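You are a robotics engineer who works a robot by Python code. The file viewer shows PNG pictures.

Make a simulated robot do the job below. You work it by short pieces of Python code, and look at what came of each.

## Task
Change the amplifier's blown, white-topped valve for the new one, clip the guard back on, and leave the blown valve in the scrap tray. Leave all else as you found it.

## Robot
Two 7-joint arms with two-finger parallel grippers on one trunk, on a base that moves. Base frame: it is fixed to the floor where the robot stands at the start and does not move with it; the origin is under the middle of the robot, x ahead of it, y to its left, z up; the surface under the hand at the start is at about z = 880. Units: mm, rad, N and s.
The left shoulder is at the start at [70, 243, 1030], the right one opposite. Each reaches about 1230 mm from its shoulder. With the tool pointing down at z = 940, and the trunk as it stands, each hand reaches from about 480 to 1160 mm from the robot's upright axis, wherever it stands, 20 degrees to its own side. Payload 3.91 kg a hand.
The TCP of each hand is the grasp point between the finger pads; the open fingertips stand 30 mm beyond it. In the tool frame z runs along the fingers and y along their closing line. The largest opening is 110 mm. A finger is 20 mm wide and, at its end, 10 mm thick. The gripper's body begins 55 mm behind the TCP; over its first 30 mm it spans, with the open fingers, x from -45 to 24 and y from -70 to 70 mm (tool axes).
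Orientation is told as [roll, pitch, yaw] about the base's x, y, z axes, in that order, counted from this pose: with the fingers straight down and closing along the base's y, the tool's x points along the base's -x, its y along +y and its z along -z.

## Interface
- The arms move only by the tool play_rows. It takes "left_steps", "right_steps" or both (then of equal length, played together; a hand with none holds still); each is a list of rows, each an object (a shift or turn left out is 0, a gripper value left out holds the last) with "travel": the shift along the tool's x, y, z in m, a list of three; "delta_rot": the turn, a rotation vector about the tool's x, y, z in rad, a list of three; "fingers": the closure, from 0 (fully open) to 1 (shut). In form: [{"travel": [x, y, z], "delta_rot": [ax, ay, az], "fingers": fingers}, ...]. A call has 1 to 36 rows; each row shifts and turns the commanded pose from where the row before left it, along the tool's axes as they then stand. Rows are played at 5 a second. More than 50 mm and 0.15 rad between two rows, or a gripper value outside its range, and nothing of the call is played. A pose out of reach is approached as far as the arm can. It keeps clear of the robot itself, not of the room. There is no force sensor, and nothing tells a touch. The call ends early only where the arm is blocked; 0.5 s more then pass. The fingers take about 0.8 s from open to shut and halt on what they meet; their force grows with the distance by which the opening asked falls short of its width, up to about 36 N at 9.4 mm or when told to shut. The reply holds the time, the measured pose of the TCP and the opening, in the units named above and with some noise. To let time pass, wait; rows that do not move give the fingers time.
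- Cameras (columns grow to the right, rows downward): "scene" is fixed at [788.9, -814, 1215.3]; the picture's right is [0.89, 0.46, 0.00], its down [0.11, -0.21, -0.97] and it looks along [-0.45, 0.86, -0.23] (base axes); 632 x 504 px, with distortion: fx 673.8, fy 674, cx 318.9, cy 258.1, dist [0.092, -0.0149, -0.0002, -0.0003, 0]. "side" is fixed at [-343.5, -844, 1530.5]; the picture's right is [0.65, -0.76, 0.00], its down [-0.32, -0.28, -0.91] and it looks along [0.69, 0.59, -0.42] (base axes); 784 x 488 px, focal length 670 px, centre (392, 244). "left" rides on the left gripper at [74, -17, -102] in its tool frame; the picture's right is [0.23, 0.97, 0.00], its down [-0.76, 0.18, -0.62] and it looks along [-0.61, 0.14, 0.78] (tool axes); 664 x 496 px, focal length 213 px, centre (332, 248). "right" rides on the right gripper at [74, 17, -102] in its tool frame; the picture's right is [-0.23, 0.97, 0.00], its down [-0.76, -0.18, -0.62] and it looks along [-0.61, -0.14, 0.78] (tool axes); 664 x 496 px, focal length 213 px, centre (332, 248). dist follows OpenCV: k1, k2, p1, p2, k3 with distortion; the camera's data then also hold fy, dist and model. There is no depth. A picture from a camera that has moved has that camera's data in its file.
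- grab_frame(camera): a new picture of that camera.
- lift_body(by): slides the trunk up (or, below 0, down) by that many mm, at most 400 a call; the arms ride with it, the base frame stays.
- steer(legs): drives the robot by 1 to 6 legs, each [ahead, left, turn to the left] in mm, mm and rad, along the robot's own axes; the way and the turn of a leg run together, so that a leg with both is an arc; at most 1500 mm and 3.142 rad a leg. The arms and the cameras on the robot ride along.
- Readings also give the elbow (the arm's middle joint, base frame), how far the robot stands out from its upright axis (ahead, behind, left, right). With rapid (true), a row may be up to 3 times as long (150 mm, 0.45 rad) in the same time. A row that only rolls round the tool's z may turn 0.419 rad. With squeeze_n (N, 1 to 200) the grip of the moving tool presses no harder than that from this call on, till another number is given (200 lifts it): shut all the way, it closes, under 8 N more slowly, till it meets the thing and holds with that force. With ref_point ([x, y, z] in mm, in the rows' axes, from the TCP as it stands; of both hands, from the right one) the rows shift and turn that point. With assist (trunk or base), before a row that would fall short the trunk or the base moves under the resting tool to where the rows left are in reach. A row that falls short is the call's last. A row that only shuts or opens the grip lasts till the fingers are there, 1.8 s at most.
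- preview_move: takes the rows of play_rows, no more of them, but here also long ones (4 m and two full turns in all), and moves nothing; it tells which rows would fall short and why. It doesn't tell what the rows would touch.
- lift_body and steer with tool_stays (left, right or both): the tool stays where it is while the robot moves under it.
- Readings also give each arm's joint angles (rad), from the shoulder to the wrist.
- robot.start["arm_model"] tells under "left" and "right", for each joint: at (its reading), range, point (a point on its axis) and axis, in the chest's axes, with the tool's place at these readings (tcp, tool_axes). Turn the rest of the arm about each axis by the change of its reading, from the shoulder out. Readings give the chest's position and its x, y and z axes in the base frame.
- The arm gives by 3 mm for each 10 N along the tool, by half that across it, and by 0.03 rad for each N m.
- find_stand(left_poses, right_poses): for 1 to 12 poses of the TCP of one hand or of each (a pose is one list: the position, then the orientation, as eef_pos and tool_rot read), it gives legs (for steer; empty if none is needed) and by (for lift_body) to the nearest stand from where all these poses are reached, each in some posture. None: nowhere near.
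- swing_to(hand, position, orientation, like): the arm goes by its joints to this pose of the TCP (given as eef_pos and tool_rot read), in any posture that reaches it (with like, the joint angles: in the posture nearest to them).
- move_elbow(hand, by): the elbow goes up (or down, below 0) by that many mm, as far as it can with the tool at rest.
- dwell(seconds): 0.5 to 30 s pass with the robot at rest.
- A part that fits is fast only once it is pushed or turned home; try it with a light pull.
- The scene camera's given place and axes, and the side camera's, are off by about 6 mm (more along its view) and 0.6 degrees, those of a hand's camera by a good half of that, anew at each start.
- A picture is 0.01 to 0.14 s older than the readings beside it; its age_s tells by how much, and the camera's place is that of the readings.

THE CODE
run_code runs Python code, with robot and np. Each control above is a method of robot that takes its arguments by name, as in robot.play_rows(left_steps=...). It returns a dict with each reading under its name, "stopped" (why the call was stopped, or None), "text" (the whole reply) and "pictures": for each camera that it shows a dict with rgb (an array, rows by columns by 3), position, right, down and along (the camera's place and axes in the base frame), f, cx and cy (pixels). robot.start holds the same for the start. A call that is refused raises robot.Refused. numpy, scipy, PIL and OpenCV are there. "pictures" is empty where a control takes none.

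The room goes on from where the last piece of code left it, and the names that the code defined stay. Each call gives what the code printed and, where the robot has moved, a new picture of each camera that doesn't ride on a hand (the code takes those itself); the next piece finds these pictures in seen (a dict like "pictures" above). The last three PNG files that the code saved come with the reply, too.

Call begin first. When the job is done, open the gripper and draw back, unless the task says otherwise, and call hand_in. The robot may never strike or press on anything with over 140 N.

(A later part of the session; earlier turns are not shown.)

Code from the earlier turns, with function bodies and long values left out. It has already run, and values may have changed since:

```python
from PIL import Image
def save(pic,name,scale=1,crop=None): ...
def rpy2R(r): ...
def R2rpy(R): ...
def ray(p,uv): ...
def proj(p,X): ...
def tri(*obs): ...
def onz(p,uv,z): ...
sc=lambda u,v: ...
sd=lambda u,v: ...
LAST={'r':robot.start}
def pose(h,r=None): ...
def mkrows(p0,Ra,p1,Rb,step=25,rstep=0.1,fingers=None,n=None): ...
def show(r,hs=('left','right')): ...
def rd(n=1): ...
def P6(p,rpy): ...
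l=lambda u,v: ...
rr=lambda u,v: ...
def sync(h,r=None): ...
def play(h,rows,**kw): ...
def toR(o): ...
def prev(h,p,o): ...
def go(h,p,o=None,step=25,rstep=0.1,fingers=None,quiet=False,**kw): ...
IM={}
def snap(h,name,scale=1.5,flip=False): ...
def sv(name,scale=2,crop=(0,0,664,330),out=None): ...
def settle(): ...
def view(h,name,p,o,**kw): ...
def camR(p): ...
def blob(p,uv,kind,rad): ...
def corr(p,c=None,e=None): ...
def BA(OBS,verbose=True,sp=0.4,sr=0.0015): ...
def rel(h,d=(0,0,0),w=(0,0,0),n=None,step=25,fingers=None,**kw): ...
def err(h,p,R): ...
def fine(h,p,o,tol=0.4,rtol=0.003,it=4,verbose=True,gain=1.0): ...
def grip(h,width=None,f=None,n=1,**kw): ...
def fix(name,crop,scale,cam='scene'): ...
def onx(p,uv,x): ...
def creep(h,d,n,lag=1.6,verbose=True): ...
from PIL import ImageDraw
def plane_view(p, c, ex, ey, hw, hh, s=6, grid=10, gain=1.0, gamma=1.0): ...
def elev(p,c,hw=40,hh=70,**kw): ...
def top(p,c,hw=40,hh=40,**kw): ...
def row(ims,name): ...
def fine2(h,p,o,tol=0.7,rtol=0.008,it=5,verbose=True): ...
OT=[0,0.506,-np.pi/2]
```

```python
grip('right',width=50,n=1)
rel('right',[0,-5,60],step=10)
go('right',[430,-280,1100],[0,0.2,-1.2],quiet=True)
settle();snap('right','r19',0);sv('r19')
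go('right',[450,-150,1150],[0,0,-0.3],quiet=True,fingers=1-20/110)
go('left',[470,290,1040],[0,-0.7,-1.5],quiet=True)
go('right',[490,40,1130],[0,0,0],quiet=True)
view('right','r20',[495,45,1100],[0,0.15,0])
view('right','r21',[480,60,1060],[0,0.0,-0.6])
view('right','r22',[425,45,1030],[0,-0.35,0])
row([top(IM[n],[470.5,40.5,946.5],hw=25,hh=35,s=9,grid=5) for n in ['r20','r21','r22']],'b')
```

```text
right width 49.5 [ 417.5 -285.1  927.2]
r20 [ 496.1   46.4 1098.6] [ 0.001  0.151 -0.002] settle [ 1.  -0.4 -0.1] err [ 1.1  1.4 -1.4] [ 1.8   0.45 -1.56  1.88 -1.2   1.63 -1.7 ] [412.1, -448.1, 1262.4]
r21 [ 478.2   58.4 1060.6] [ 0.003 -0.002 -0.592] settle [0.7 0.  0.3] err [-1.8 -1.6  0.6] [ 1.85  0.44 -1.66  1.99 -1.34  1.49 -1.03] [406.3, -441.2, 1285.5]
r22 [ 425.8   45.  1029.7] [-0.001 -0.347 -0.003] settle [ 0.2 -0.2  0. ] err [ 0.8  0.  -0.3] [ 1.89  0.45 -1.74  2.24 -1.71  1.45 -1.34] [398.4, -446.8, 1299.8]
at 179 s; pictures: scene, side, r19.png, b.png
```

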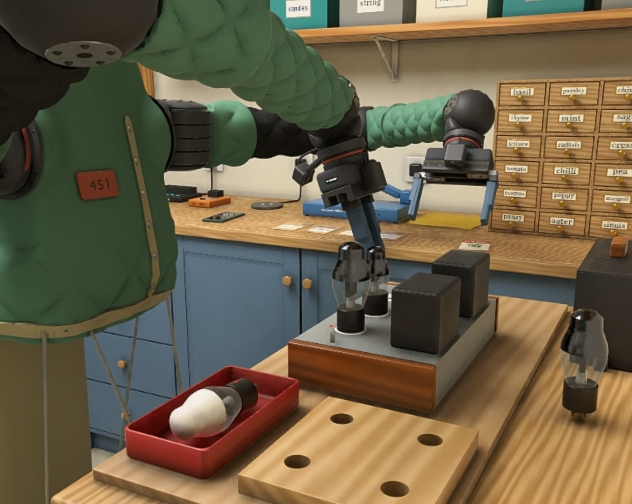

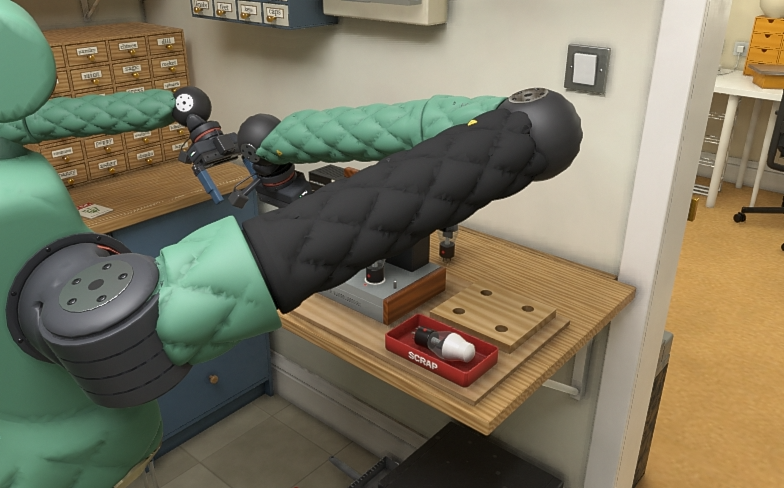

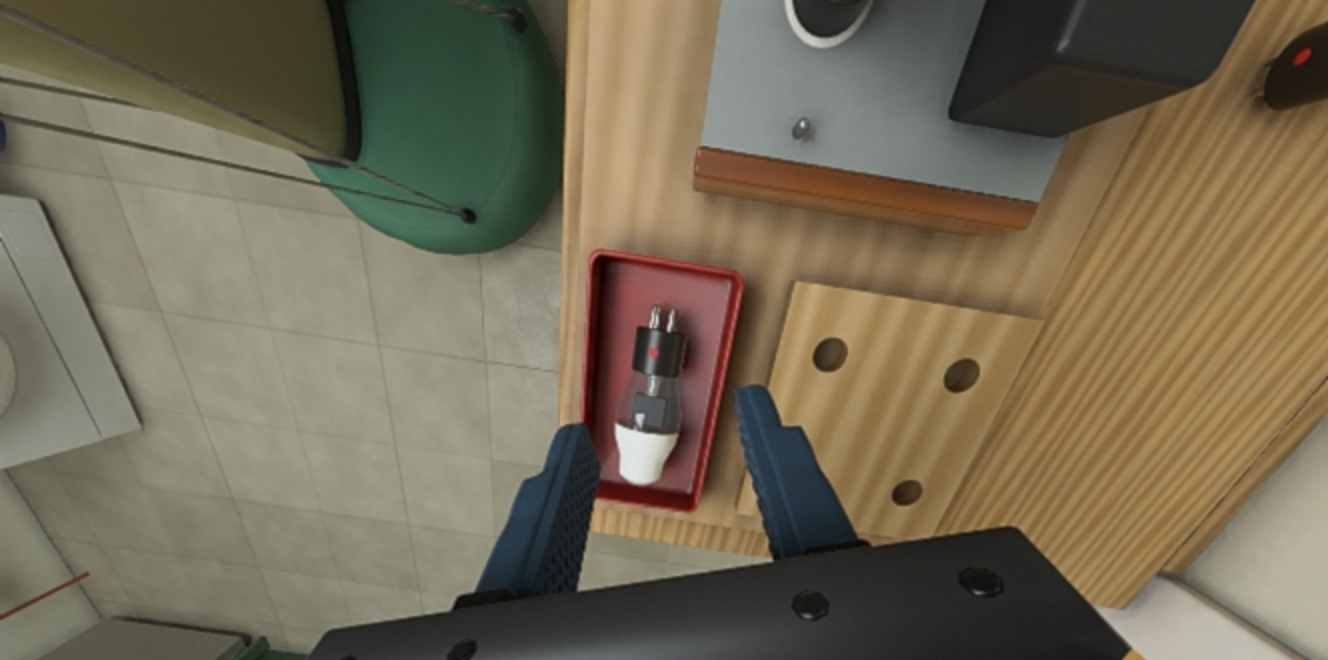

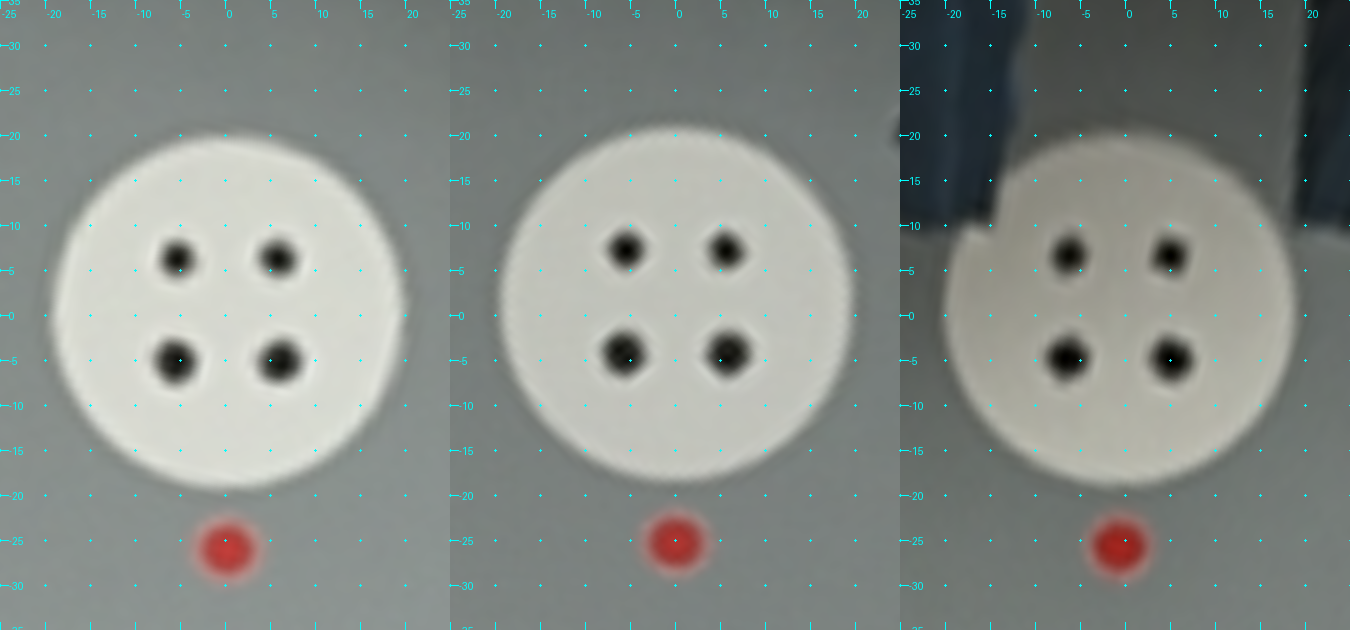

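```python
go('right',[450,30,1130],[0,-0.1,0],quiet=True,fingers=1-80/110)
go('right',[640,-90,1130],[0,0,0],quiet=True)
view('right','r23',[700,-90,1075],[0,0,0])
view('right','r24',[705,-130,1060],[0,0,0.7])
view('right','r25',[710,-60,1070],[0,0,-0.5])
fix('sc2',None,1)
NV=[729.5,-87.5,940]
row([elev(IM[n],NV,hw=28,hh=75,s=6,gamma=0.75) for n in ['r23','r24','r25','sc2']],'a')
row([top(IM[n],[729.5,-87.5,908],hw=35,hh=45,s=6,gamma=0.75) for n in ['r23','r24','r25']],'b')
sv('r23')
```

```text
r23 [ 701.1  -91.7 1078.3] [-0.001 -0.004  0.002] settle [-0.2  0.1  0.2] err [ 1.1 -1.7  3.3] [ 1.8   0.55 -1.67  1.56 -1.39  1.59 -2.14] [389.8, -493.3, 1255.8]
r24 [ 702.2 -130.2 1060.8] [-0.004 -0.001  0.699] settle [0.  0.1 0. ] err [-2.8 -0.2  0.8] [ 1.76  0.61 -1.65  1.58 -1.43  1.6  -2.88] [377.9, -523.3, 1238.3]
r25 [ 712.9  -59.4 1072.2] [-0.003  0.004 -0.503] settle [ 0.1 -0.4  0.3] err [2.9 0.6 2.2] [ 1.81  0.49 -1.7   1.5  -1.36  1.57 -1.64] [403.1, -461.4, 1262.4]
at 191 s; pictures: scene, side, a.png, b.png, r23.png
```

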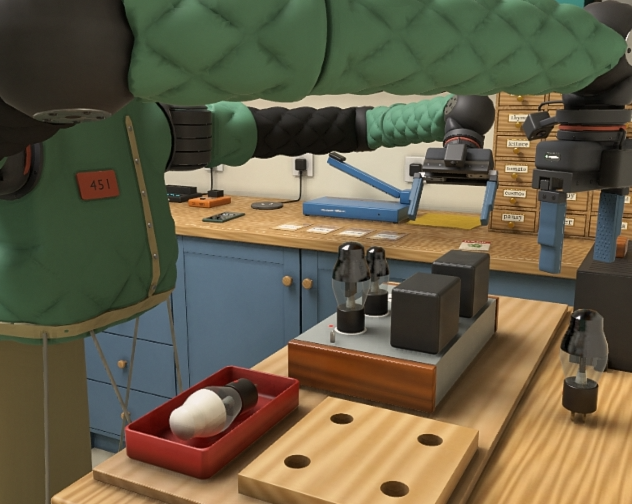

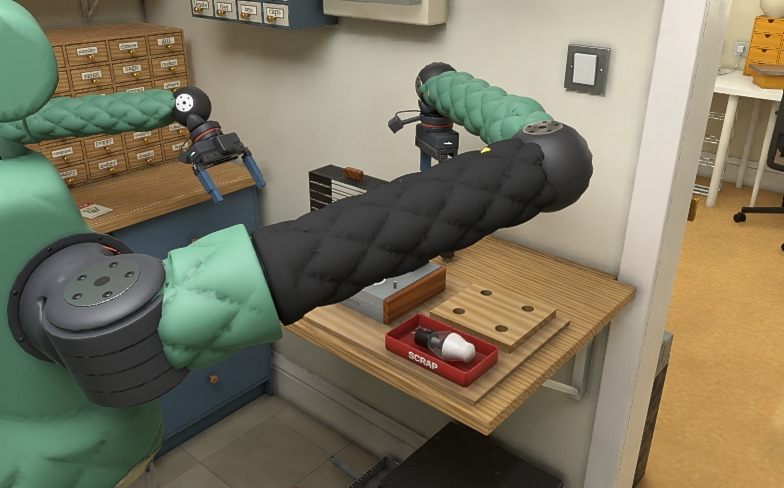

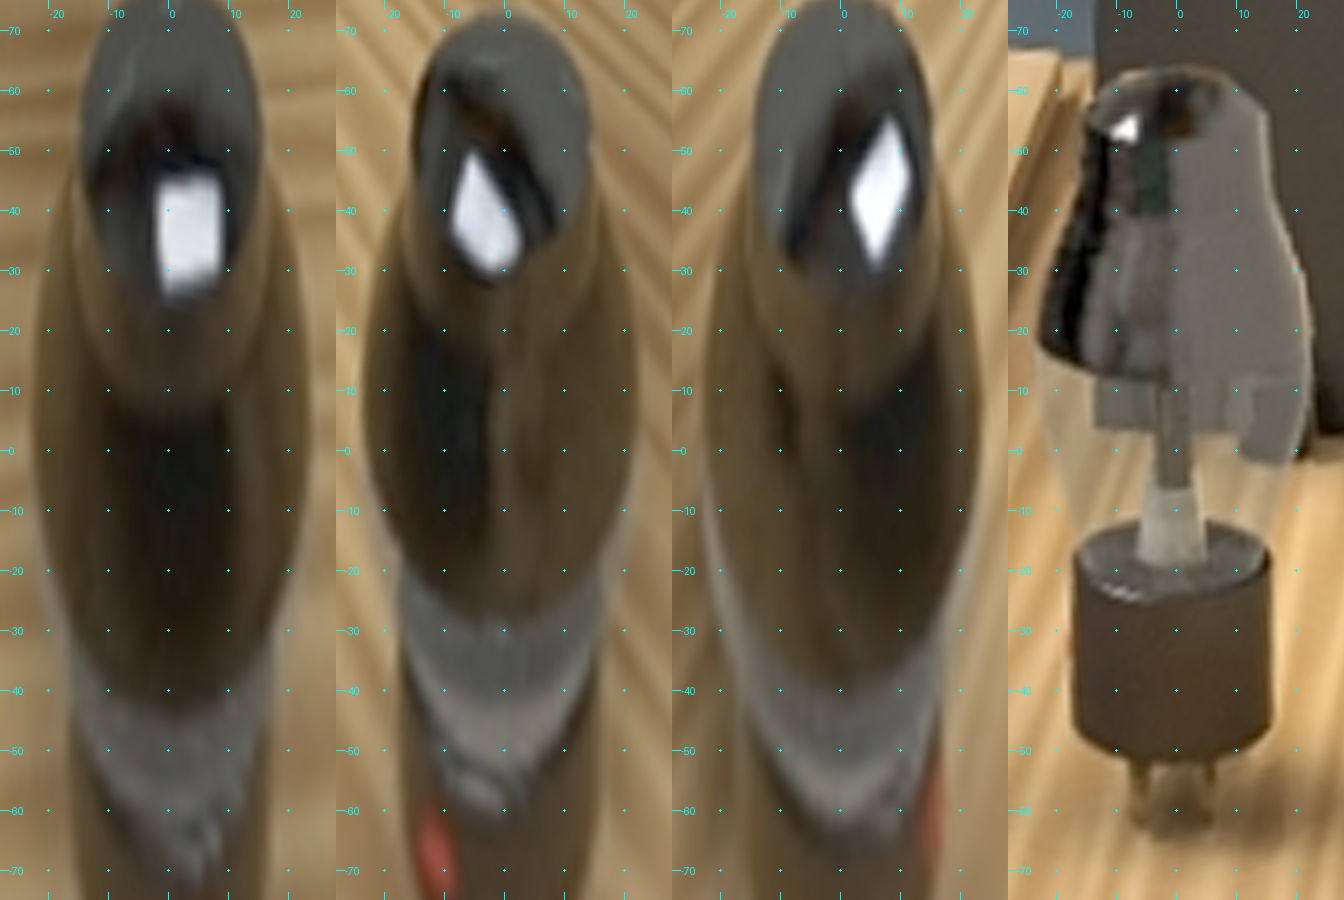

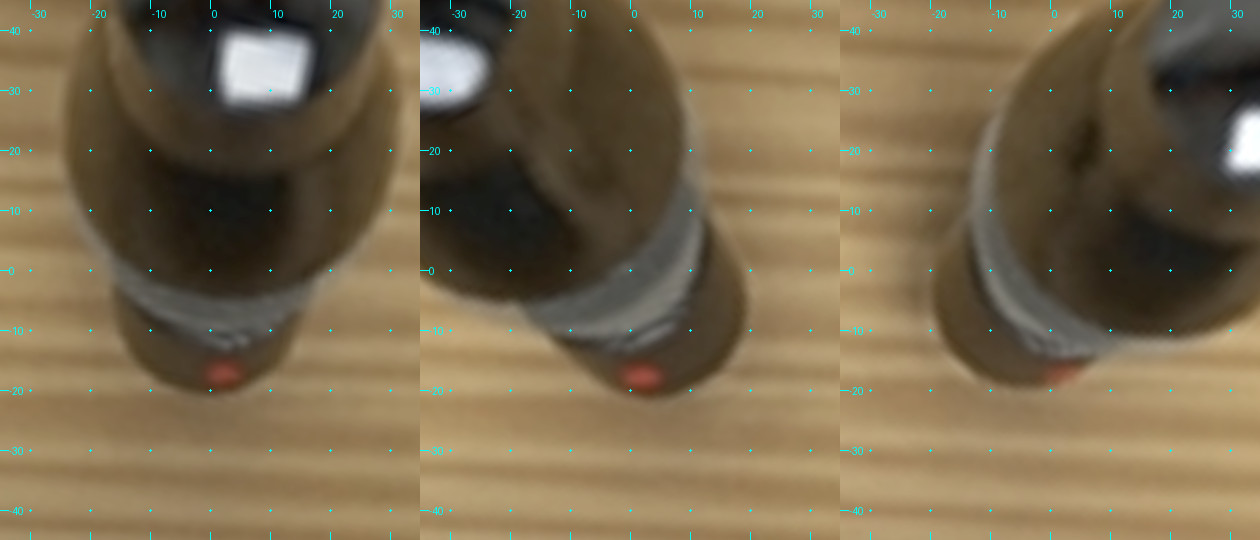

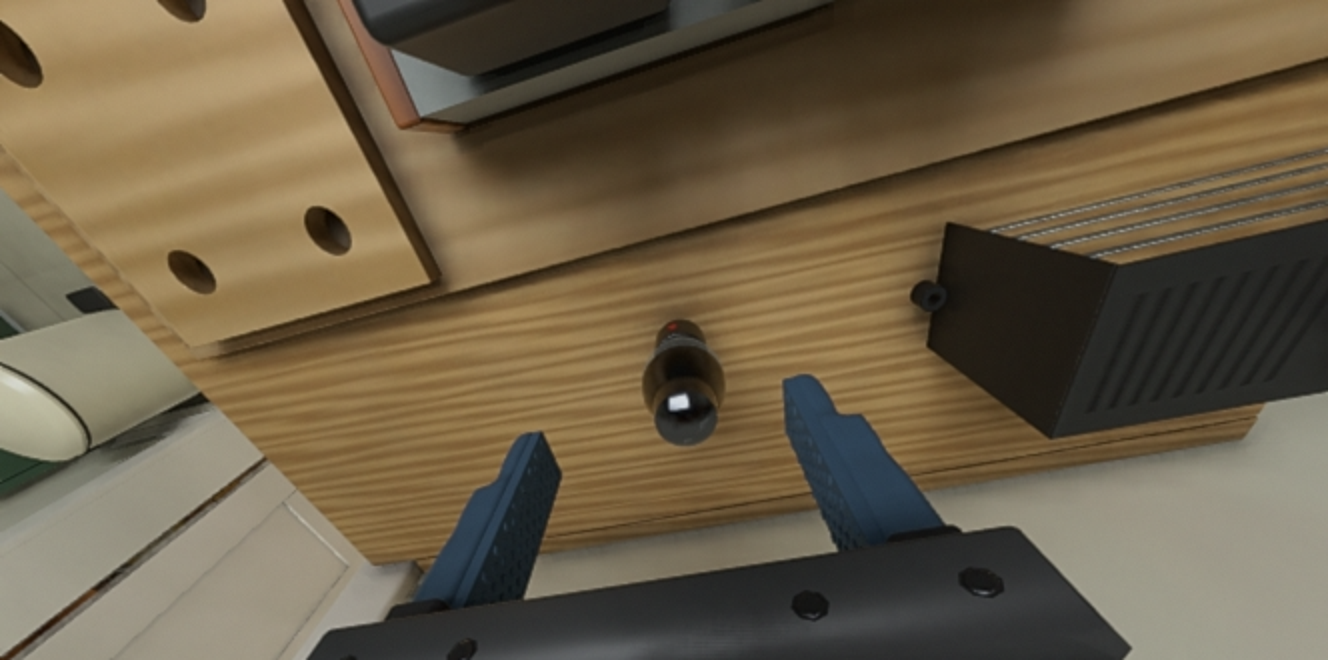

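```python
ON=[0,0,0.12];NX,NY=728.7,-87.7
go('right',[NX,NY,1050],ON,step=12,fingers=1-72/110)
fine2('right',[NX,NY,1045],ON,tol=1.0,it=3)
rel('right',[0,0,-45],step=10)
fine2('right',[NX,NY,1000],ON,tol=1.0,it=3)
snap('right','r26',0)
rel('right',[0,0,-41],step=10)
fine2('right',[NX,NY,958],ON,tol=0.6,it=6)
snap('right','r27',0);sv('r27',4,(240,120,440,310))
fix('a',(500,200,632,440),4)
```

```text
right at [ 725.7  -88.2 1048.3] [0.001 0.003 0.125] err [-3.  -0.5 -1.7] [0.001 0.003 0.005] w 72.4 q [ 1.77  0.52 -1.68  1.49 -1.4   1.57 -2.31] elb [399.6, -478.7, 1238.6]
  fine 0 [-2.9 -0.7  3.1] [0.0006 0.0031 0.005 ]
  fine 1 [ 1.5 -1.2  1.5] [0.0006 0.0031 0.005 ]
  fine 2 [-0.1 -0.7 -0.8] [0.0006 0.0031 0.005 ]
  fine 0 [-0.1  0.5 -0. ] [0.0006 0.0031 0.005 ]
  fine 0 [0.2 1.9 0.6] [0.0006 0.0031 0.005 ]
  fine 1 [-0.1  0.9  1.1] [0.0006 0.0031 0.005 ]
  fine 2 [1.8 0.1 0.8] [0.0006 0.0031 0.005 ]
  fine 3 [-0.4  0.4 -1. ] [0.0006 0.0031 0.005 ]
  fine 4 [ 1.4 -0.2  0.6] [0.0006 0.0031 0.005 ]
  fine 5 [-1.6 -0.9 -0. ] [0.0006 0.0031 0.005 ]
  fine 6 [-1.7 -1.  -0. ] [0.0006 0.0031 0.005 ]
at 206 s; pictures: scene, side, r27.png, a.png
```

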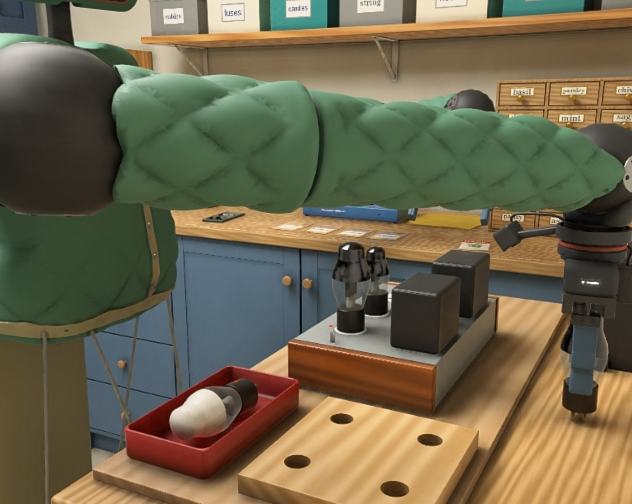

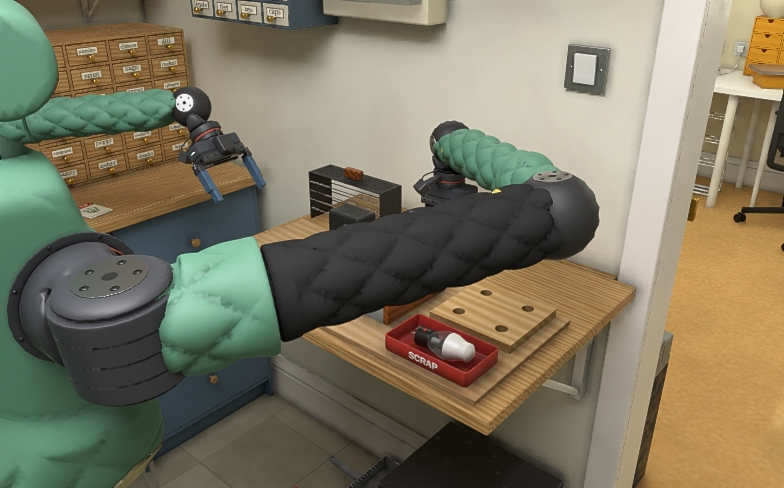

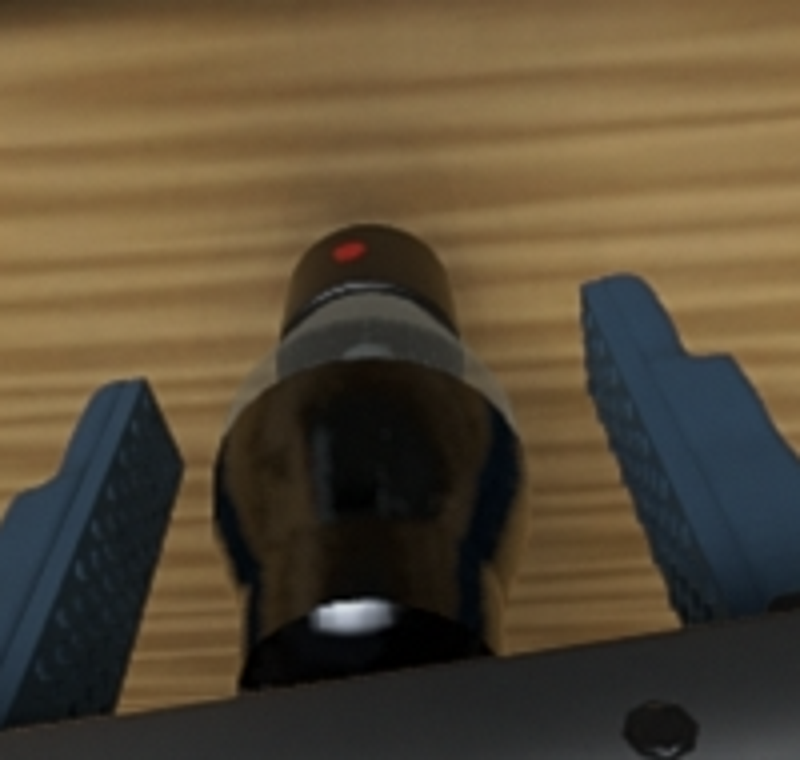

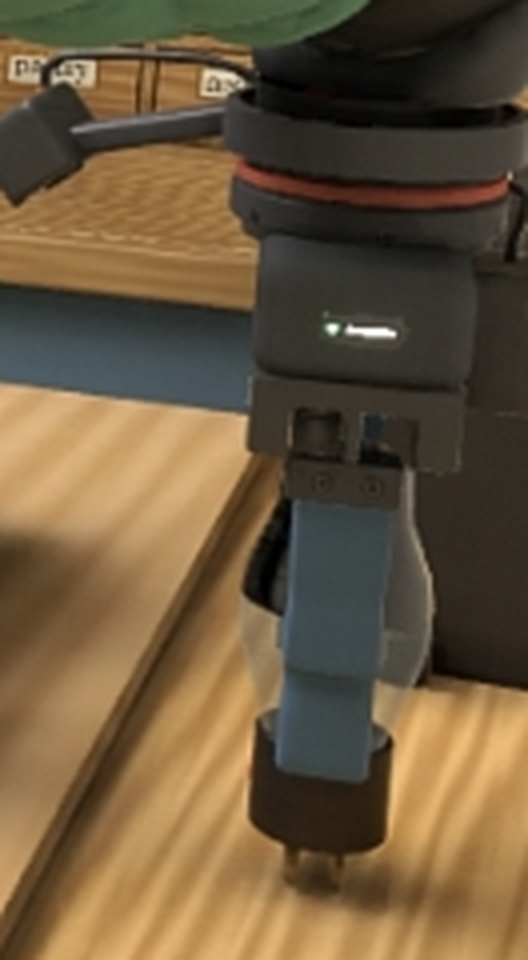

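```python
def trim(h,p,tol=(0.8,0.5,1.2),it=10,gain=0.45,verbose=True):
    p=np.array(p,float)
    for i in range(it+1):
        e=p-pose(h)[0]
        if (np.abs(e)<np.array(tol)).all():
            settle();e=p-pose(h)[0]
            if (np.abs(e)<np.array(tol)).all(): break
        if i==it: break
        g=np.where(np.abs(e)>3,e-np.sign(e)*1.5,e*gain)
        rel(h,g)
        if verbose: print('  trim',i,(pose(h)[0]-p).round(1))
    print('trimmed',(pose(h)[0]-p).round(1),LAST['r'][h+'_tool_rot'])
    return (np.abs(p-pose(h)[0])<np.array(tol)).all()
ok=trim('right',[NX,NY,958],tol=(1.0,0.5,1.3))
if ok:
    grip('right',width=54,n=2)
    snap('right','r28',0)
    grip('right',f=1.0,n=3,squeeze_n=20);settle();V_new=pose('right');print(V_new[0],R2rpy(V_new[1]))
    snap('right','r29',0);fix('sc3',None,1)
    rel('right',[0,0,25],step=5);settle();print(pose('right')[0],LAST['r']['right_gripper_width'])
    snap('right','r30',0);fix('sc4',None,1)
    row([Image.fromarray(IM[n]['rgb']).crop((270,150,390,300)).resize((480,600),Image.BICUBIC) for n in ['r28','r29','r30']],'b')
    row([elev(IM[n],[NX,NY,950],hw=35,hh=80,s=5) for n in ['sc2','sc3','sc4']],'a')
```

```text
trim 0 [-0.4  1.9  0.7]
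  trim 1 [ 0.   0.1 -1.9]
  trim 2 [0.6 0.5 0.7]
  trim 3 [0.6 0.6 0.7]
  trim 4 [-0.1 -0.7 -1.4]
  trim 5 [-0.2  0.3 -0.4]
trimmed [-0.1  0.2 -0.3] [0.001, 0.003, 0.125]
right width 53.7 [728.5 -87.7 958. ]
right width 45.5 [728.7 -88.  958.2]
[728.7 -88.  958.2] [-0.002 -0.002  0.123]
[728.4 -87.4 982.8] 45.5
at 214 s; pictures: scene, side, sc4.png, b.png, a.png
```

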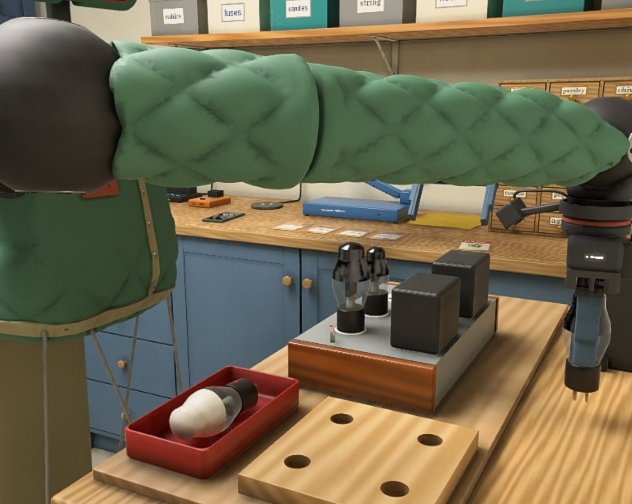

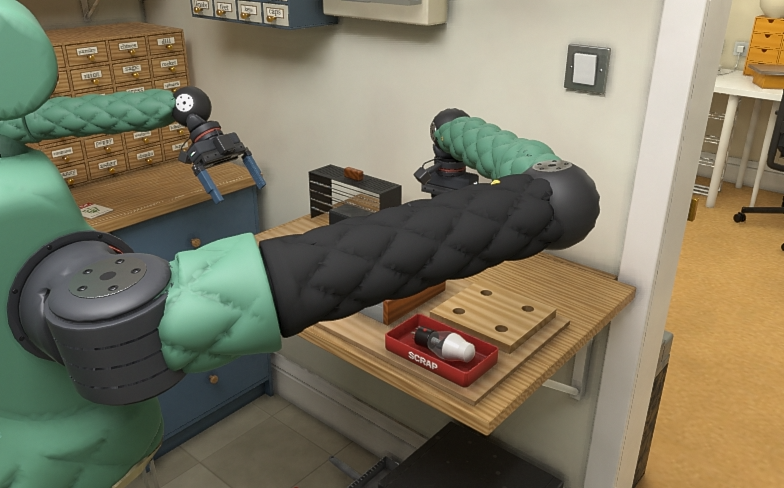

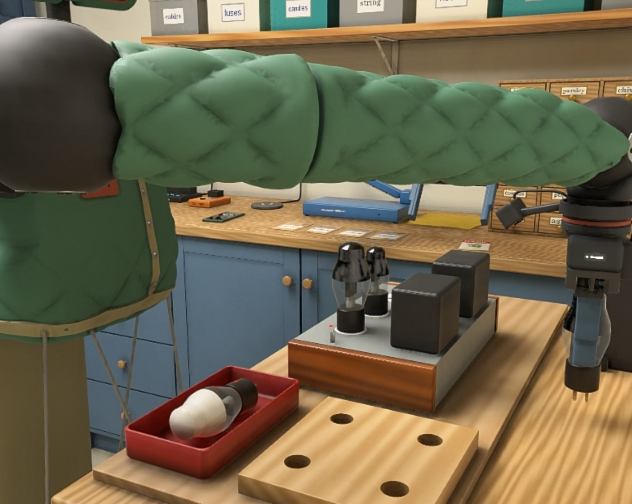

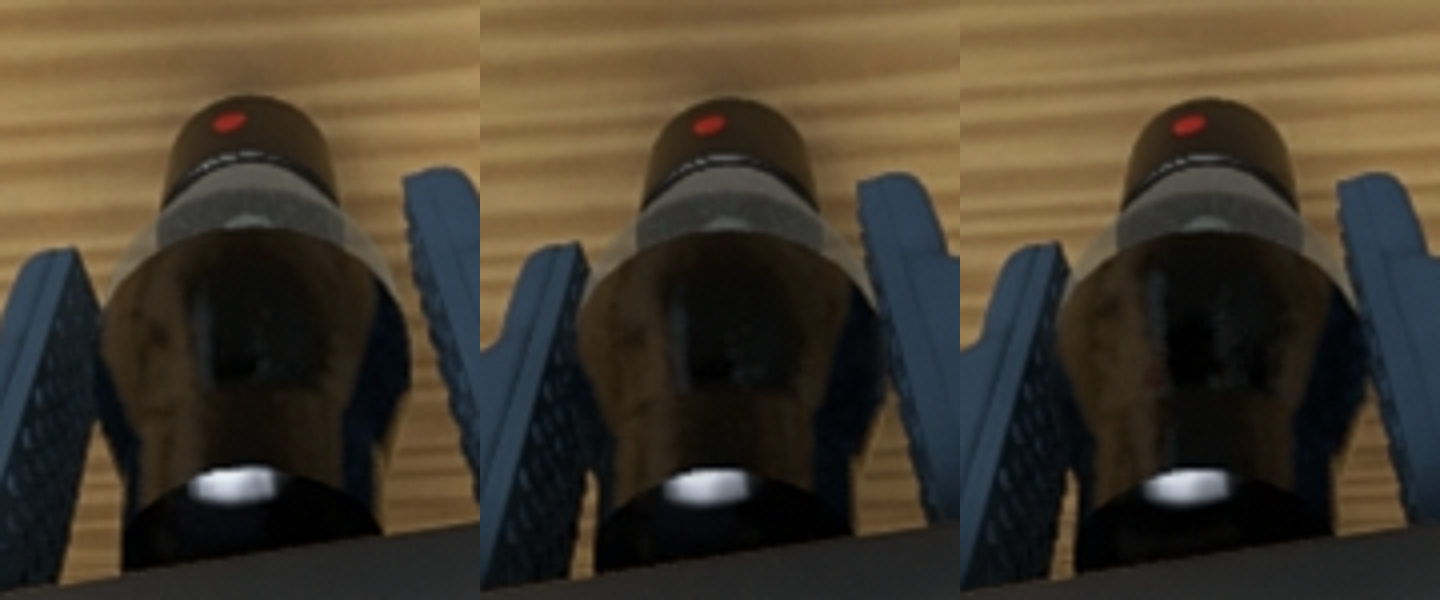

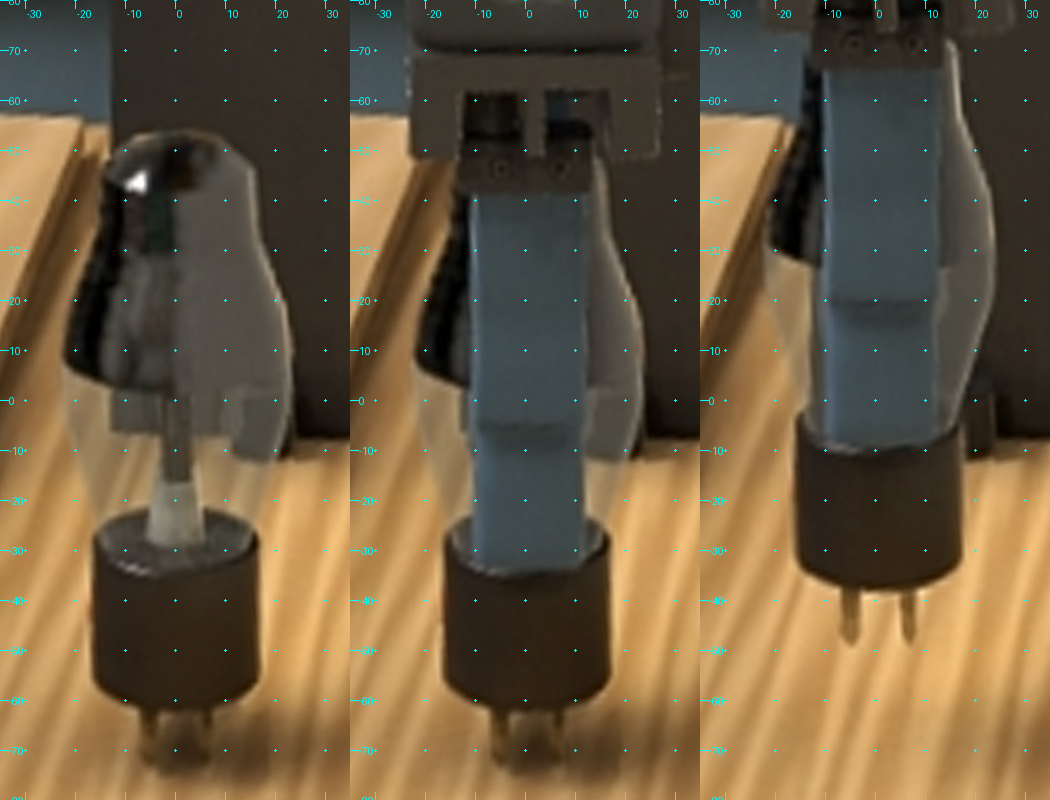

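```python
go('right',[720,-87,1150],ON,step=15,quiet=True)
go('right',[490,40,1150],[0,0,0],step=20,quiet=True)
go('right',[471,40.7,1070],[0,0,0],step=12,quiet=True)
go('left',[480,200,1000],[0,-0.9,-1.5],quiet=True)
view('left','l20',[480,140,985],[0,-0.95,-1.571],step=12)
go('right',[471,40.7,1036],[0,0,0],step=8)
fine2('right',[471,40.7,1035],[0,0,0],tol=1.0,rtol=0.007,it=3)
snap('left','l21',0);snap('right','r31',0)
show(LAST['r'])
sv('l21');sv('r31',4,(240,120,440,310))
row([elev(IM['l21'],[471,40.7,965],hw=35,hh=35,s=12,grid=5,gamma=0.8)],'a')
```

```text
l20 [477.5 139.  984.1] [-0.002 -0.946 -1.571] settle [-0.1  0.2  0.1] err [-2.5 -1.  -0.9] [ 1.4   1.11 -1.48  2.18  2.06 -0.78 -0.76] [194.4, 711.5, 1107.1]
right at [ 469.9   44.1 1034.5] [-0.001  0.001 -0.002] err [-1.1  3.4 -1.5] [-0.001  0.001 -0.002] w 45.5 q [ 1.83  0.47 -1.69  2.03 -1.37  1.47 -1.6 ] elb [401.8, -453.9, 1272.7]
  fine 0 [-0.9  3.4 -0. ] [-0.001  0.001 -0.002]
  fine 1 [-0.2 -0.3  0.7] [-0.001  0.001 -0.002]
left [477.5 139.2 984.2] [-0.002 -0.946 -1.571] w 109.9 elb [193.8, 712.0, 1109.1] q [ 1.4   1.11 -1.48  2.18  2.06 -0.78 -0.76]
right [ 470.8   40.4 1035.7] [-0.001  0.001 -0.002] w 45.5 elb [405.1, -457.5, 1272.0] q [ 1.83  0.48 -1.69  2.03 -1.37  1.47 -1.61]
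t 228.5 stopped None base [-148.7, 5.9, -0.003] chest [-137.5, 2.5, 1149.8]
at 229 s; pictures: scene, side, l21.png, r31.png, a.png
```

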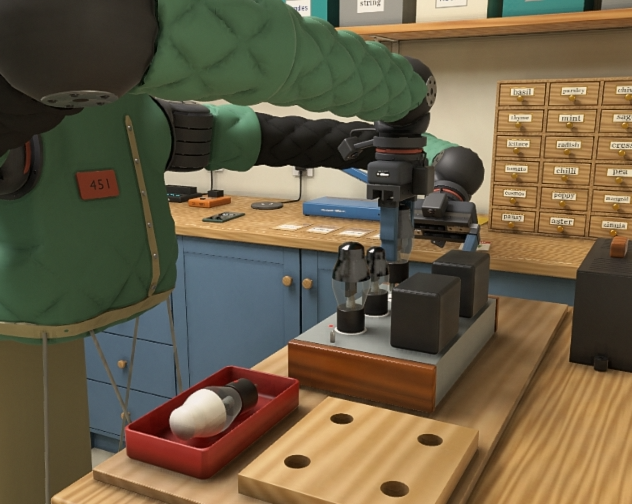

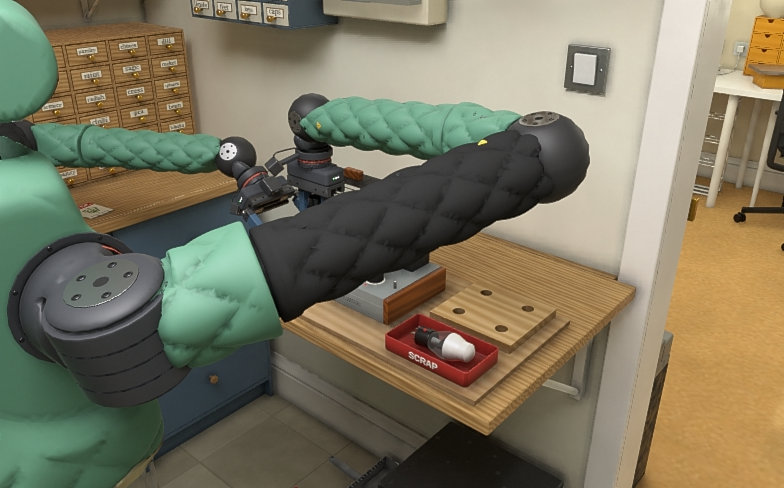

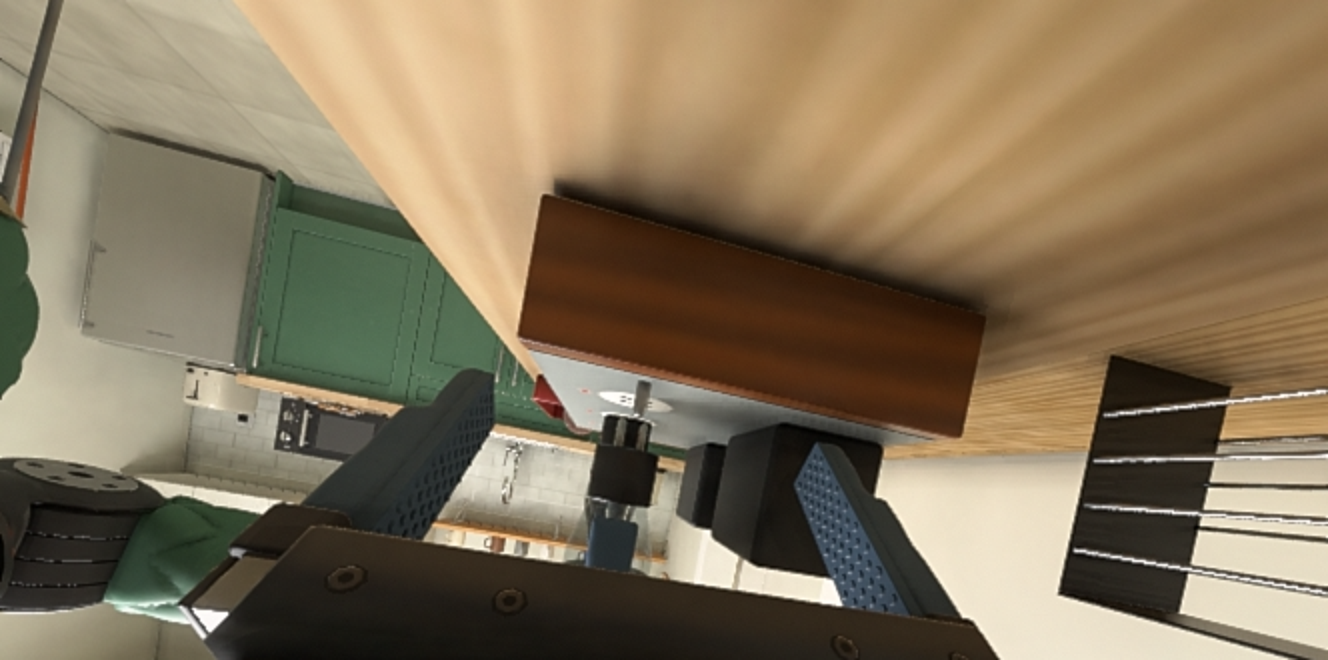

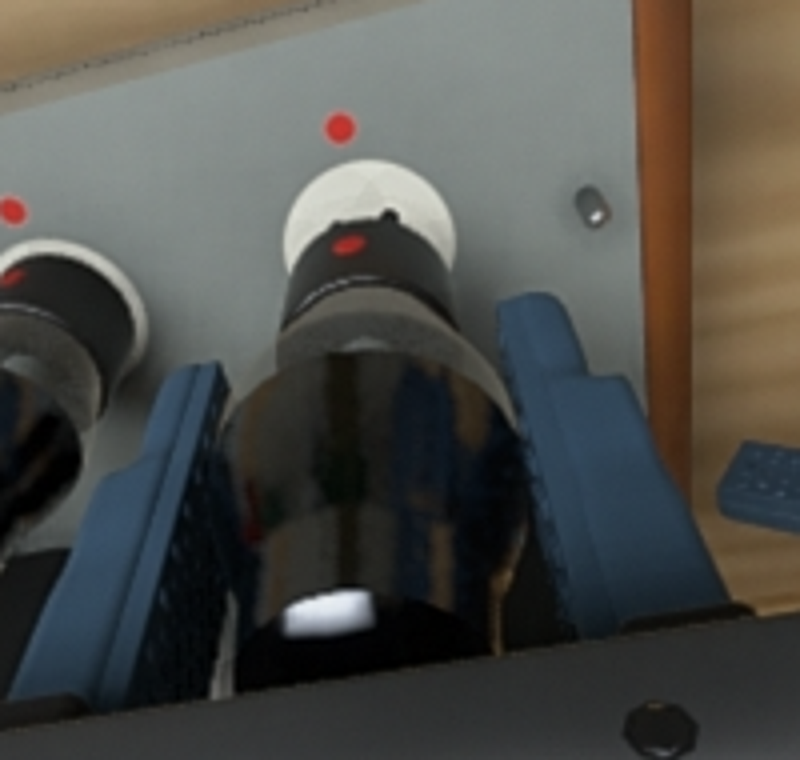

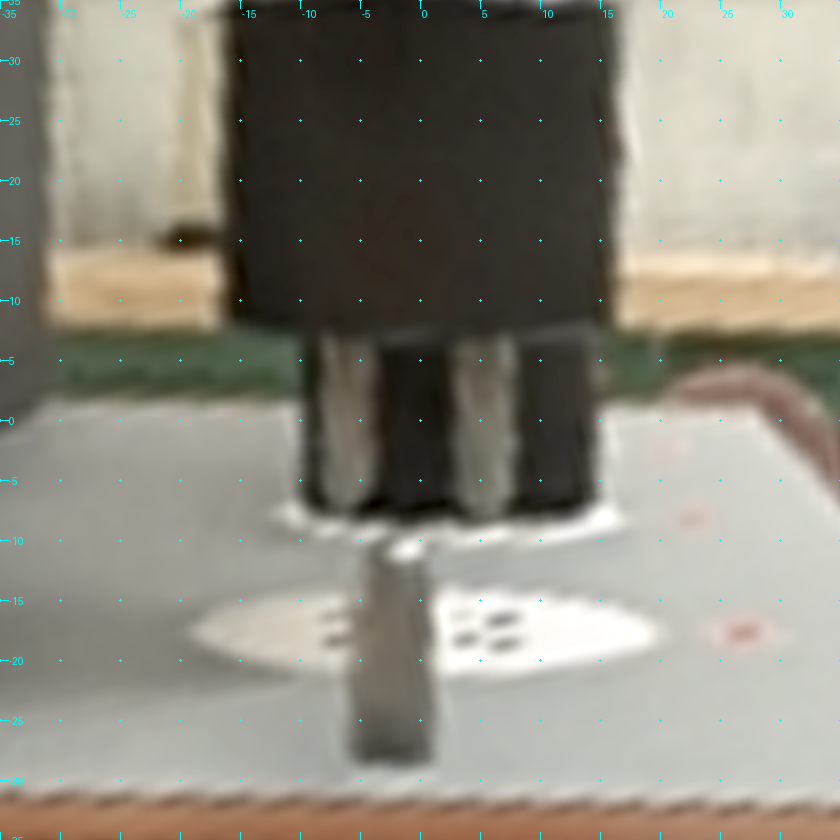

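```python
def circ(im,c0,c,r,hw,hh,s,col=(255,255,0)):
    d=ImageDraw.Draw(im);x=(hw-(c[1]-c0[1]))*s;y=(hh-(c[0]-c0[0]))*s
    d.ellipse([x-r*s,y-r*s,x+r*s,y+r*s],outline=col)
    return im
def own(n):
    p=IM[n];t=p['tcp'];ims=[]
    for z,r_ in [(946.5,19.5),(t[2]-64,16.5),(t[2]-50,16.5)]:
        c0=[471,40.7,z];ims.append(circ(top(p,c0,hw=24,hh=32,s=10,grid=4,gamma=0.7),c0,c0,r_,24,32,10))
    return ims
row(own('r31'),'b')
print(prev('left',[425,125,990],[0,-0.9,-0.95]))
go('left',[455,150,990],[0,-0.92,-1.25],quiet=True,step=15)
view('left','l22',[425,125,990],[0,-0.9,-0.95],step=12)
print(pose('right')[0])
row([elev(IM['l22'],[471,40.7,965],hw=35,hh=35,s=12,grid=5,gamma=0.8)],'a')
```

```text
every row is in reach
l22 [425.6 123.7 988.8] [-0.004 -0.898 -0.951] settle [ 0.   0.2 -0.2] err [ 0.6 -1.3 -1.2] [ 1.46  1.14 -1.55  2.48  1.03 -0.75  0.58] [177.1, 720.0, 1122.8]
[ 470.8   40.4 1035.8]
at 232 s; pictures: scene, side, b.png, a.png
```

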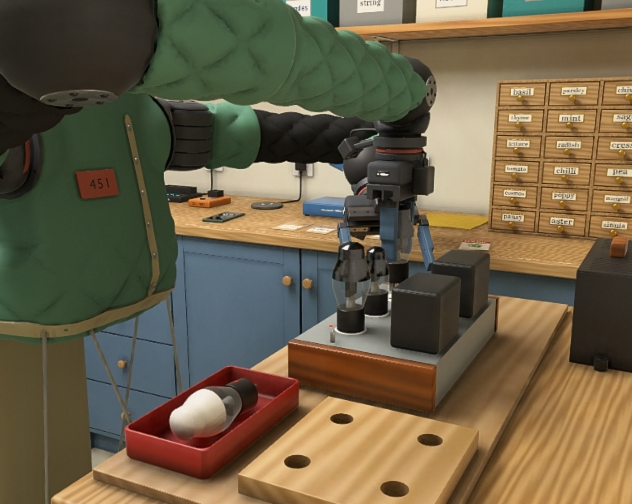

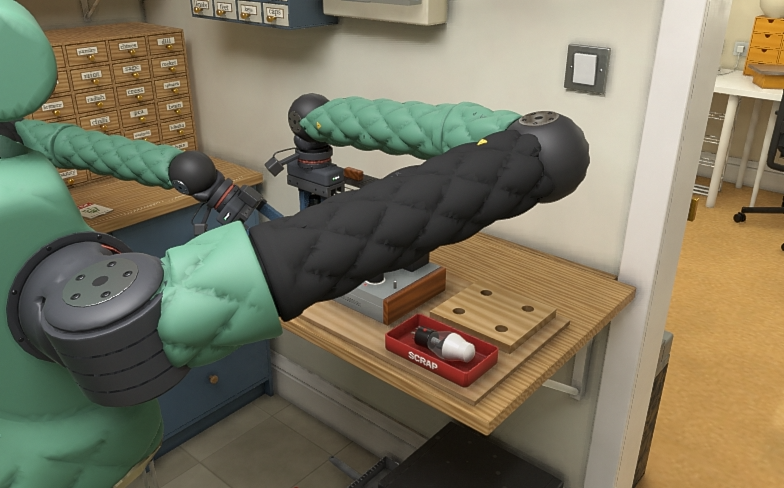

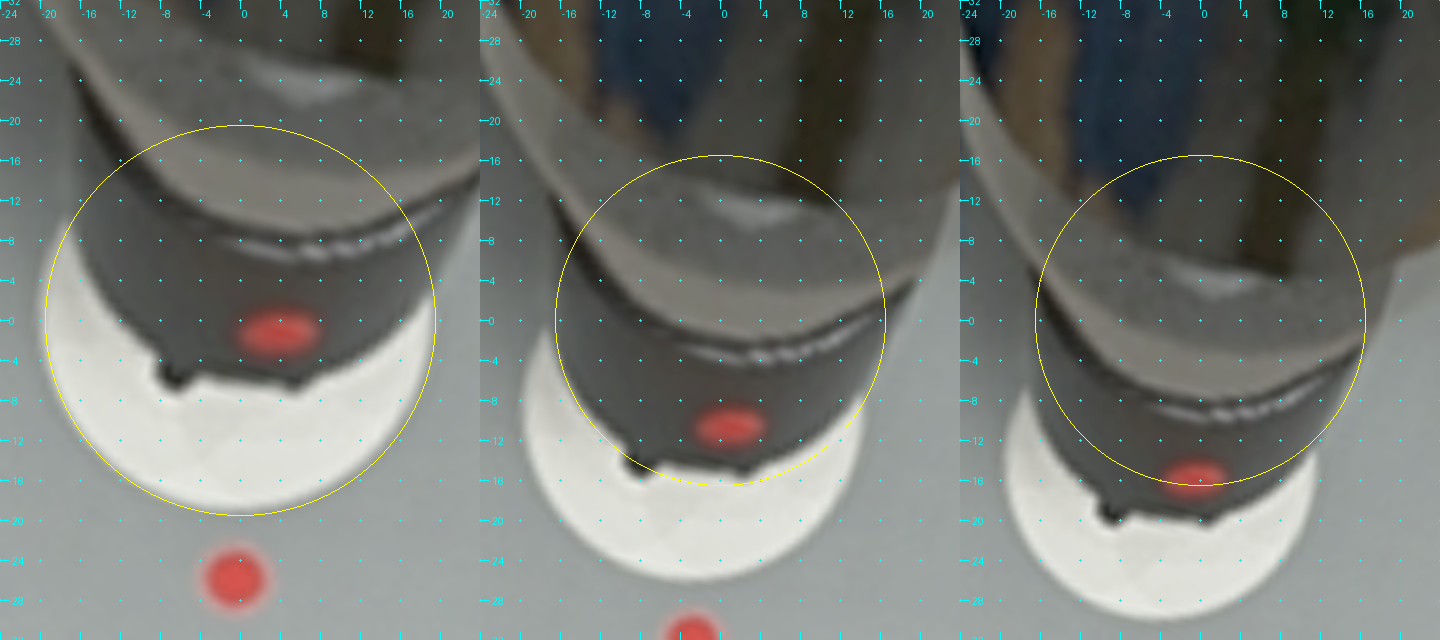

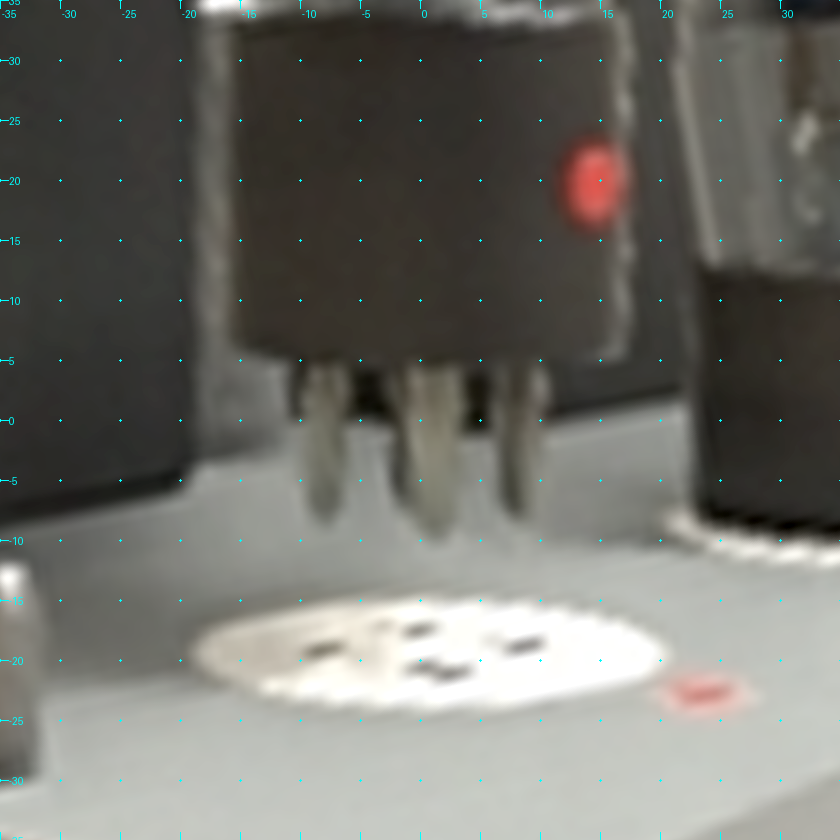

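```python
def look(n,**kw):
    snap('left',n,0);return elev(IM[n],[471,40.7,960],hw=28,hh=28,s=9,grid=5,gamma=0.8,**kw)
rel('right',[-0.3,0,-7],n=3);settle()
ok=trim('right',[470.2,40.5,1028],tol=(0.6,0.6,1.5),it=12)
ims=[look('l23')]
if ok:
    creep('right',[0,0,-2],3,lag=3.0);settle();print(pose('right')[0])
    ims.append(look('l24'));snap('right','r32',0);sv('r32',4,(240,120,440,310))
row(ims,'a')
```

```text
trim 0 [-1.1 -0.5  1.2]
  trim 1 [0.2 0.1 0. ]
trimmed [ 0.2  0.1 -0.1] [-0.001, 0.001, -0.002]
[ 470.3   39.8 1027.5] [-0.001, 0.001, -0.002] 45.5 short 1.6
[ 471.1   40.9 1024.1] [-0.001, 0.001, -0.002] 45.5 short 0.2
[ 469.7   41.2 1023.1] [-0.006, 0.003, -0.001] 45.5 short 1.2
[ 469.9   41.4 1023.1]
at 237 s; pictures: scene, side, r32.png, a.png
```

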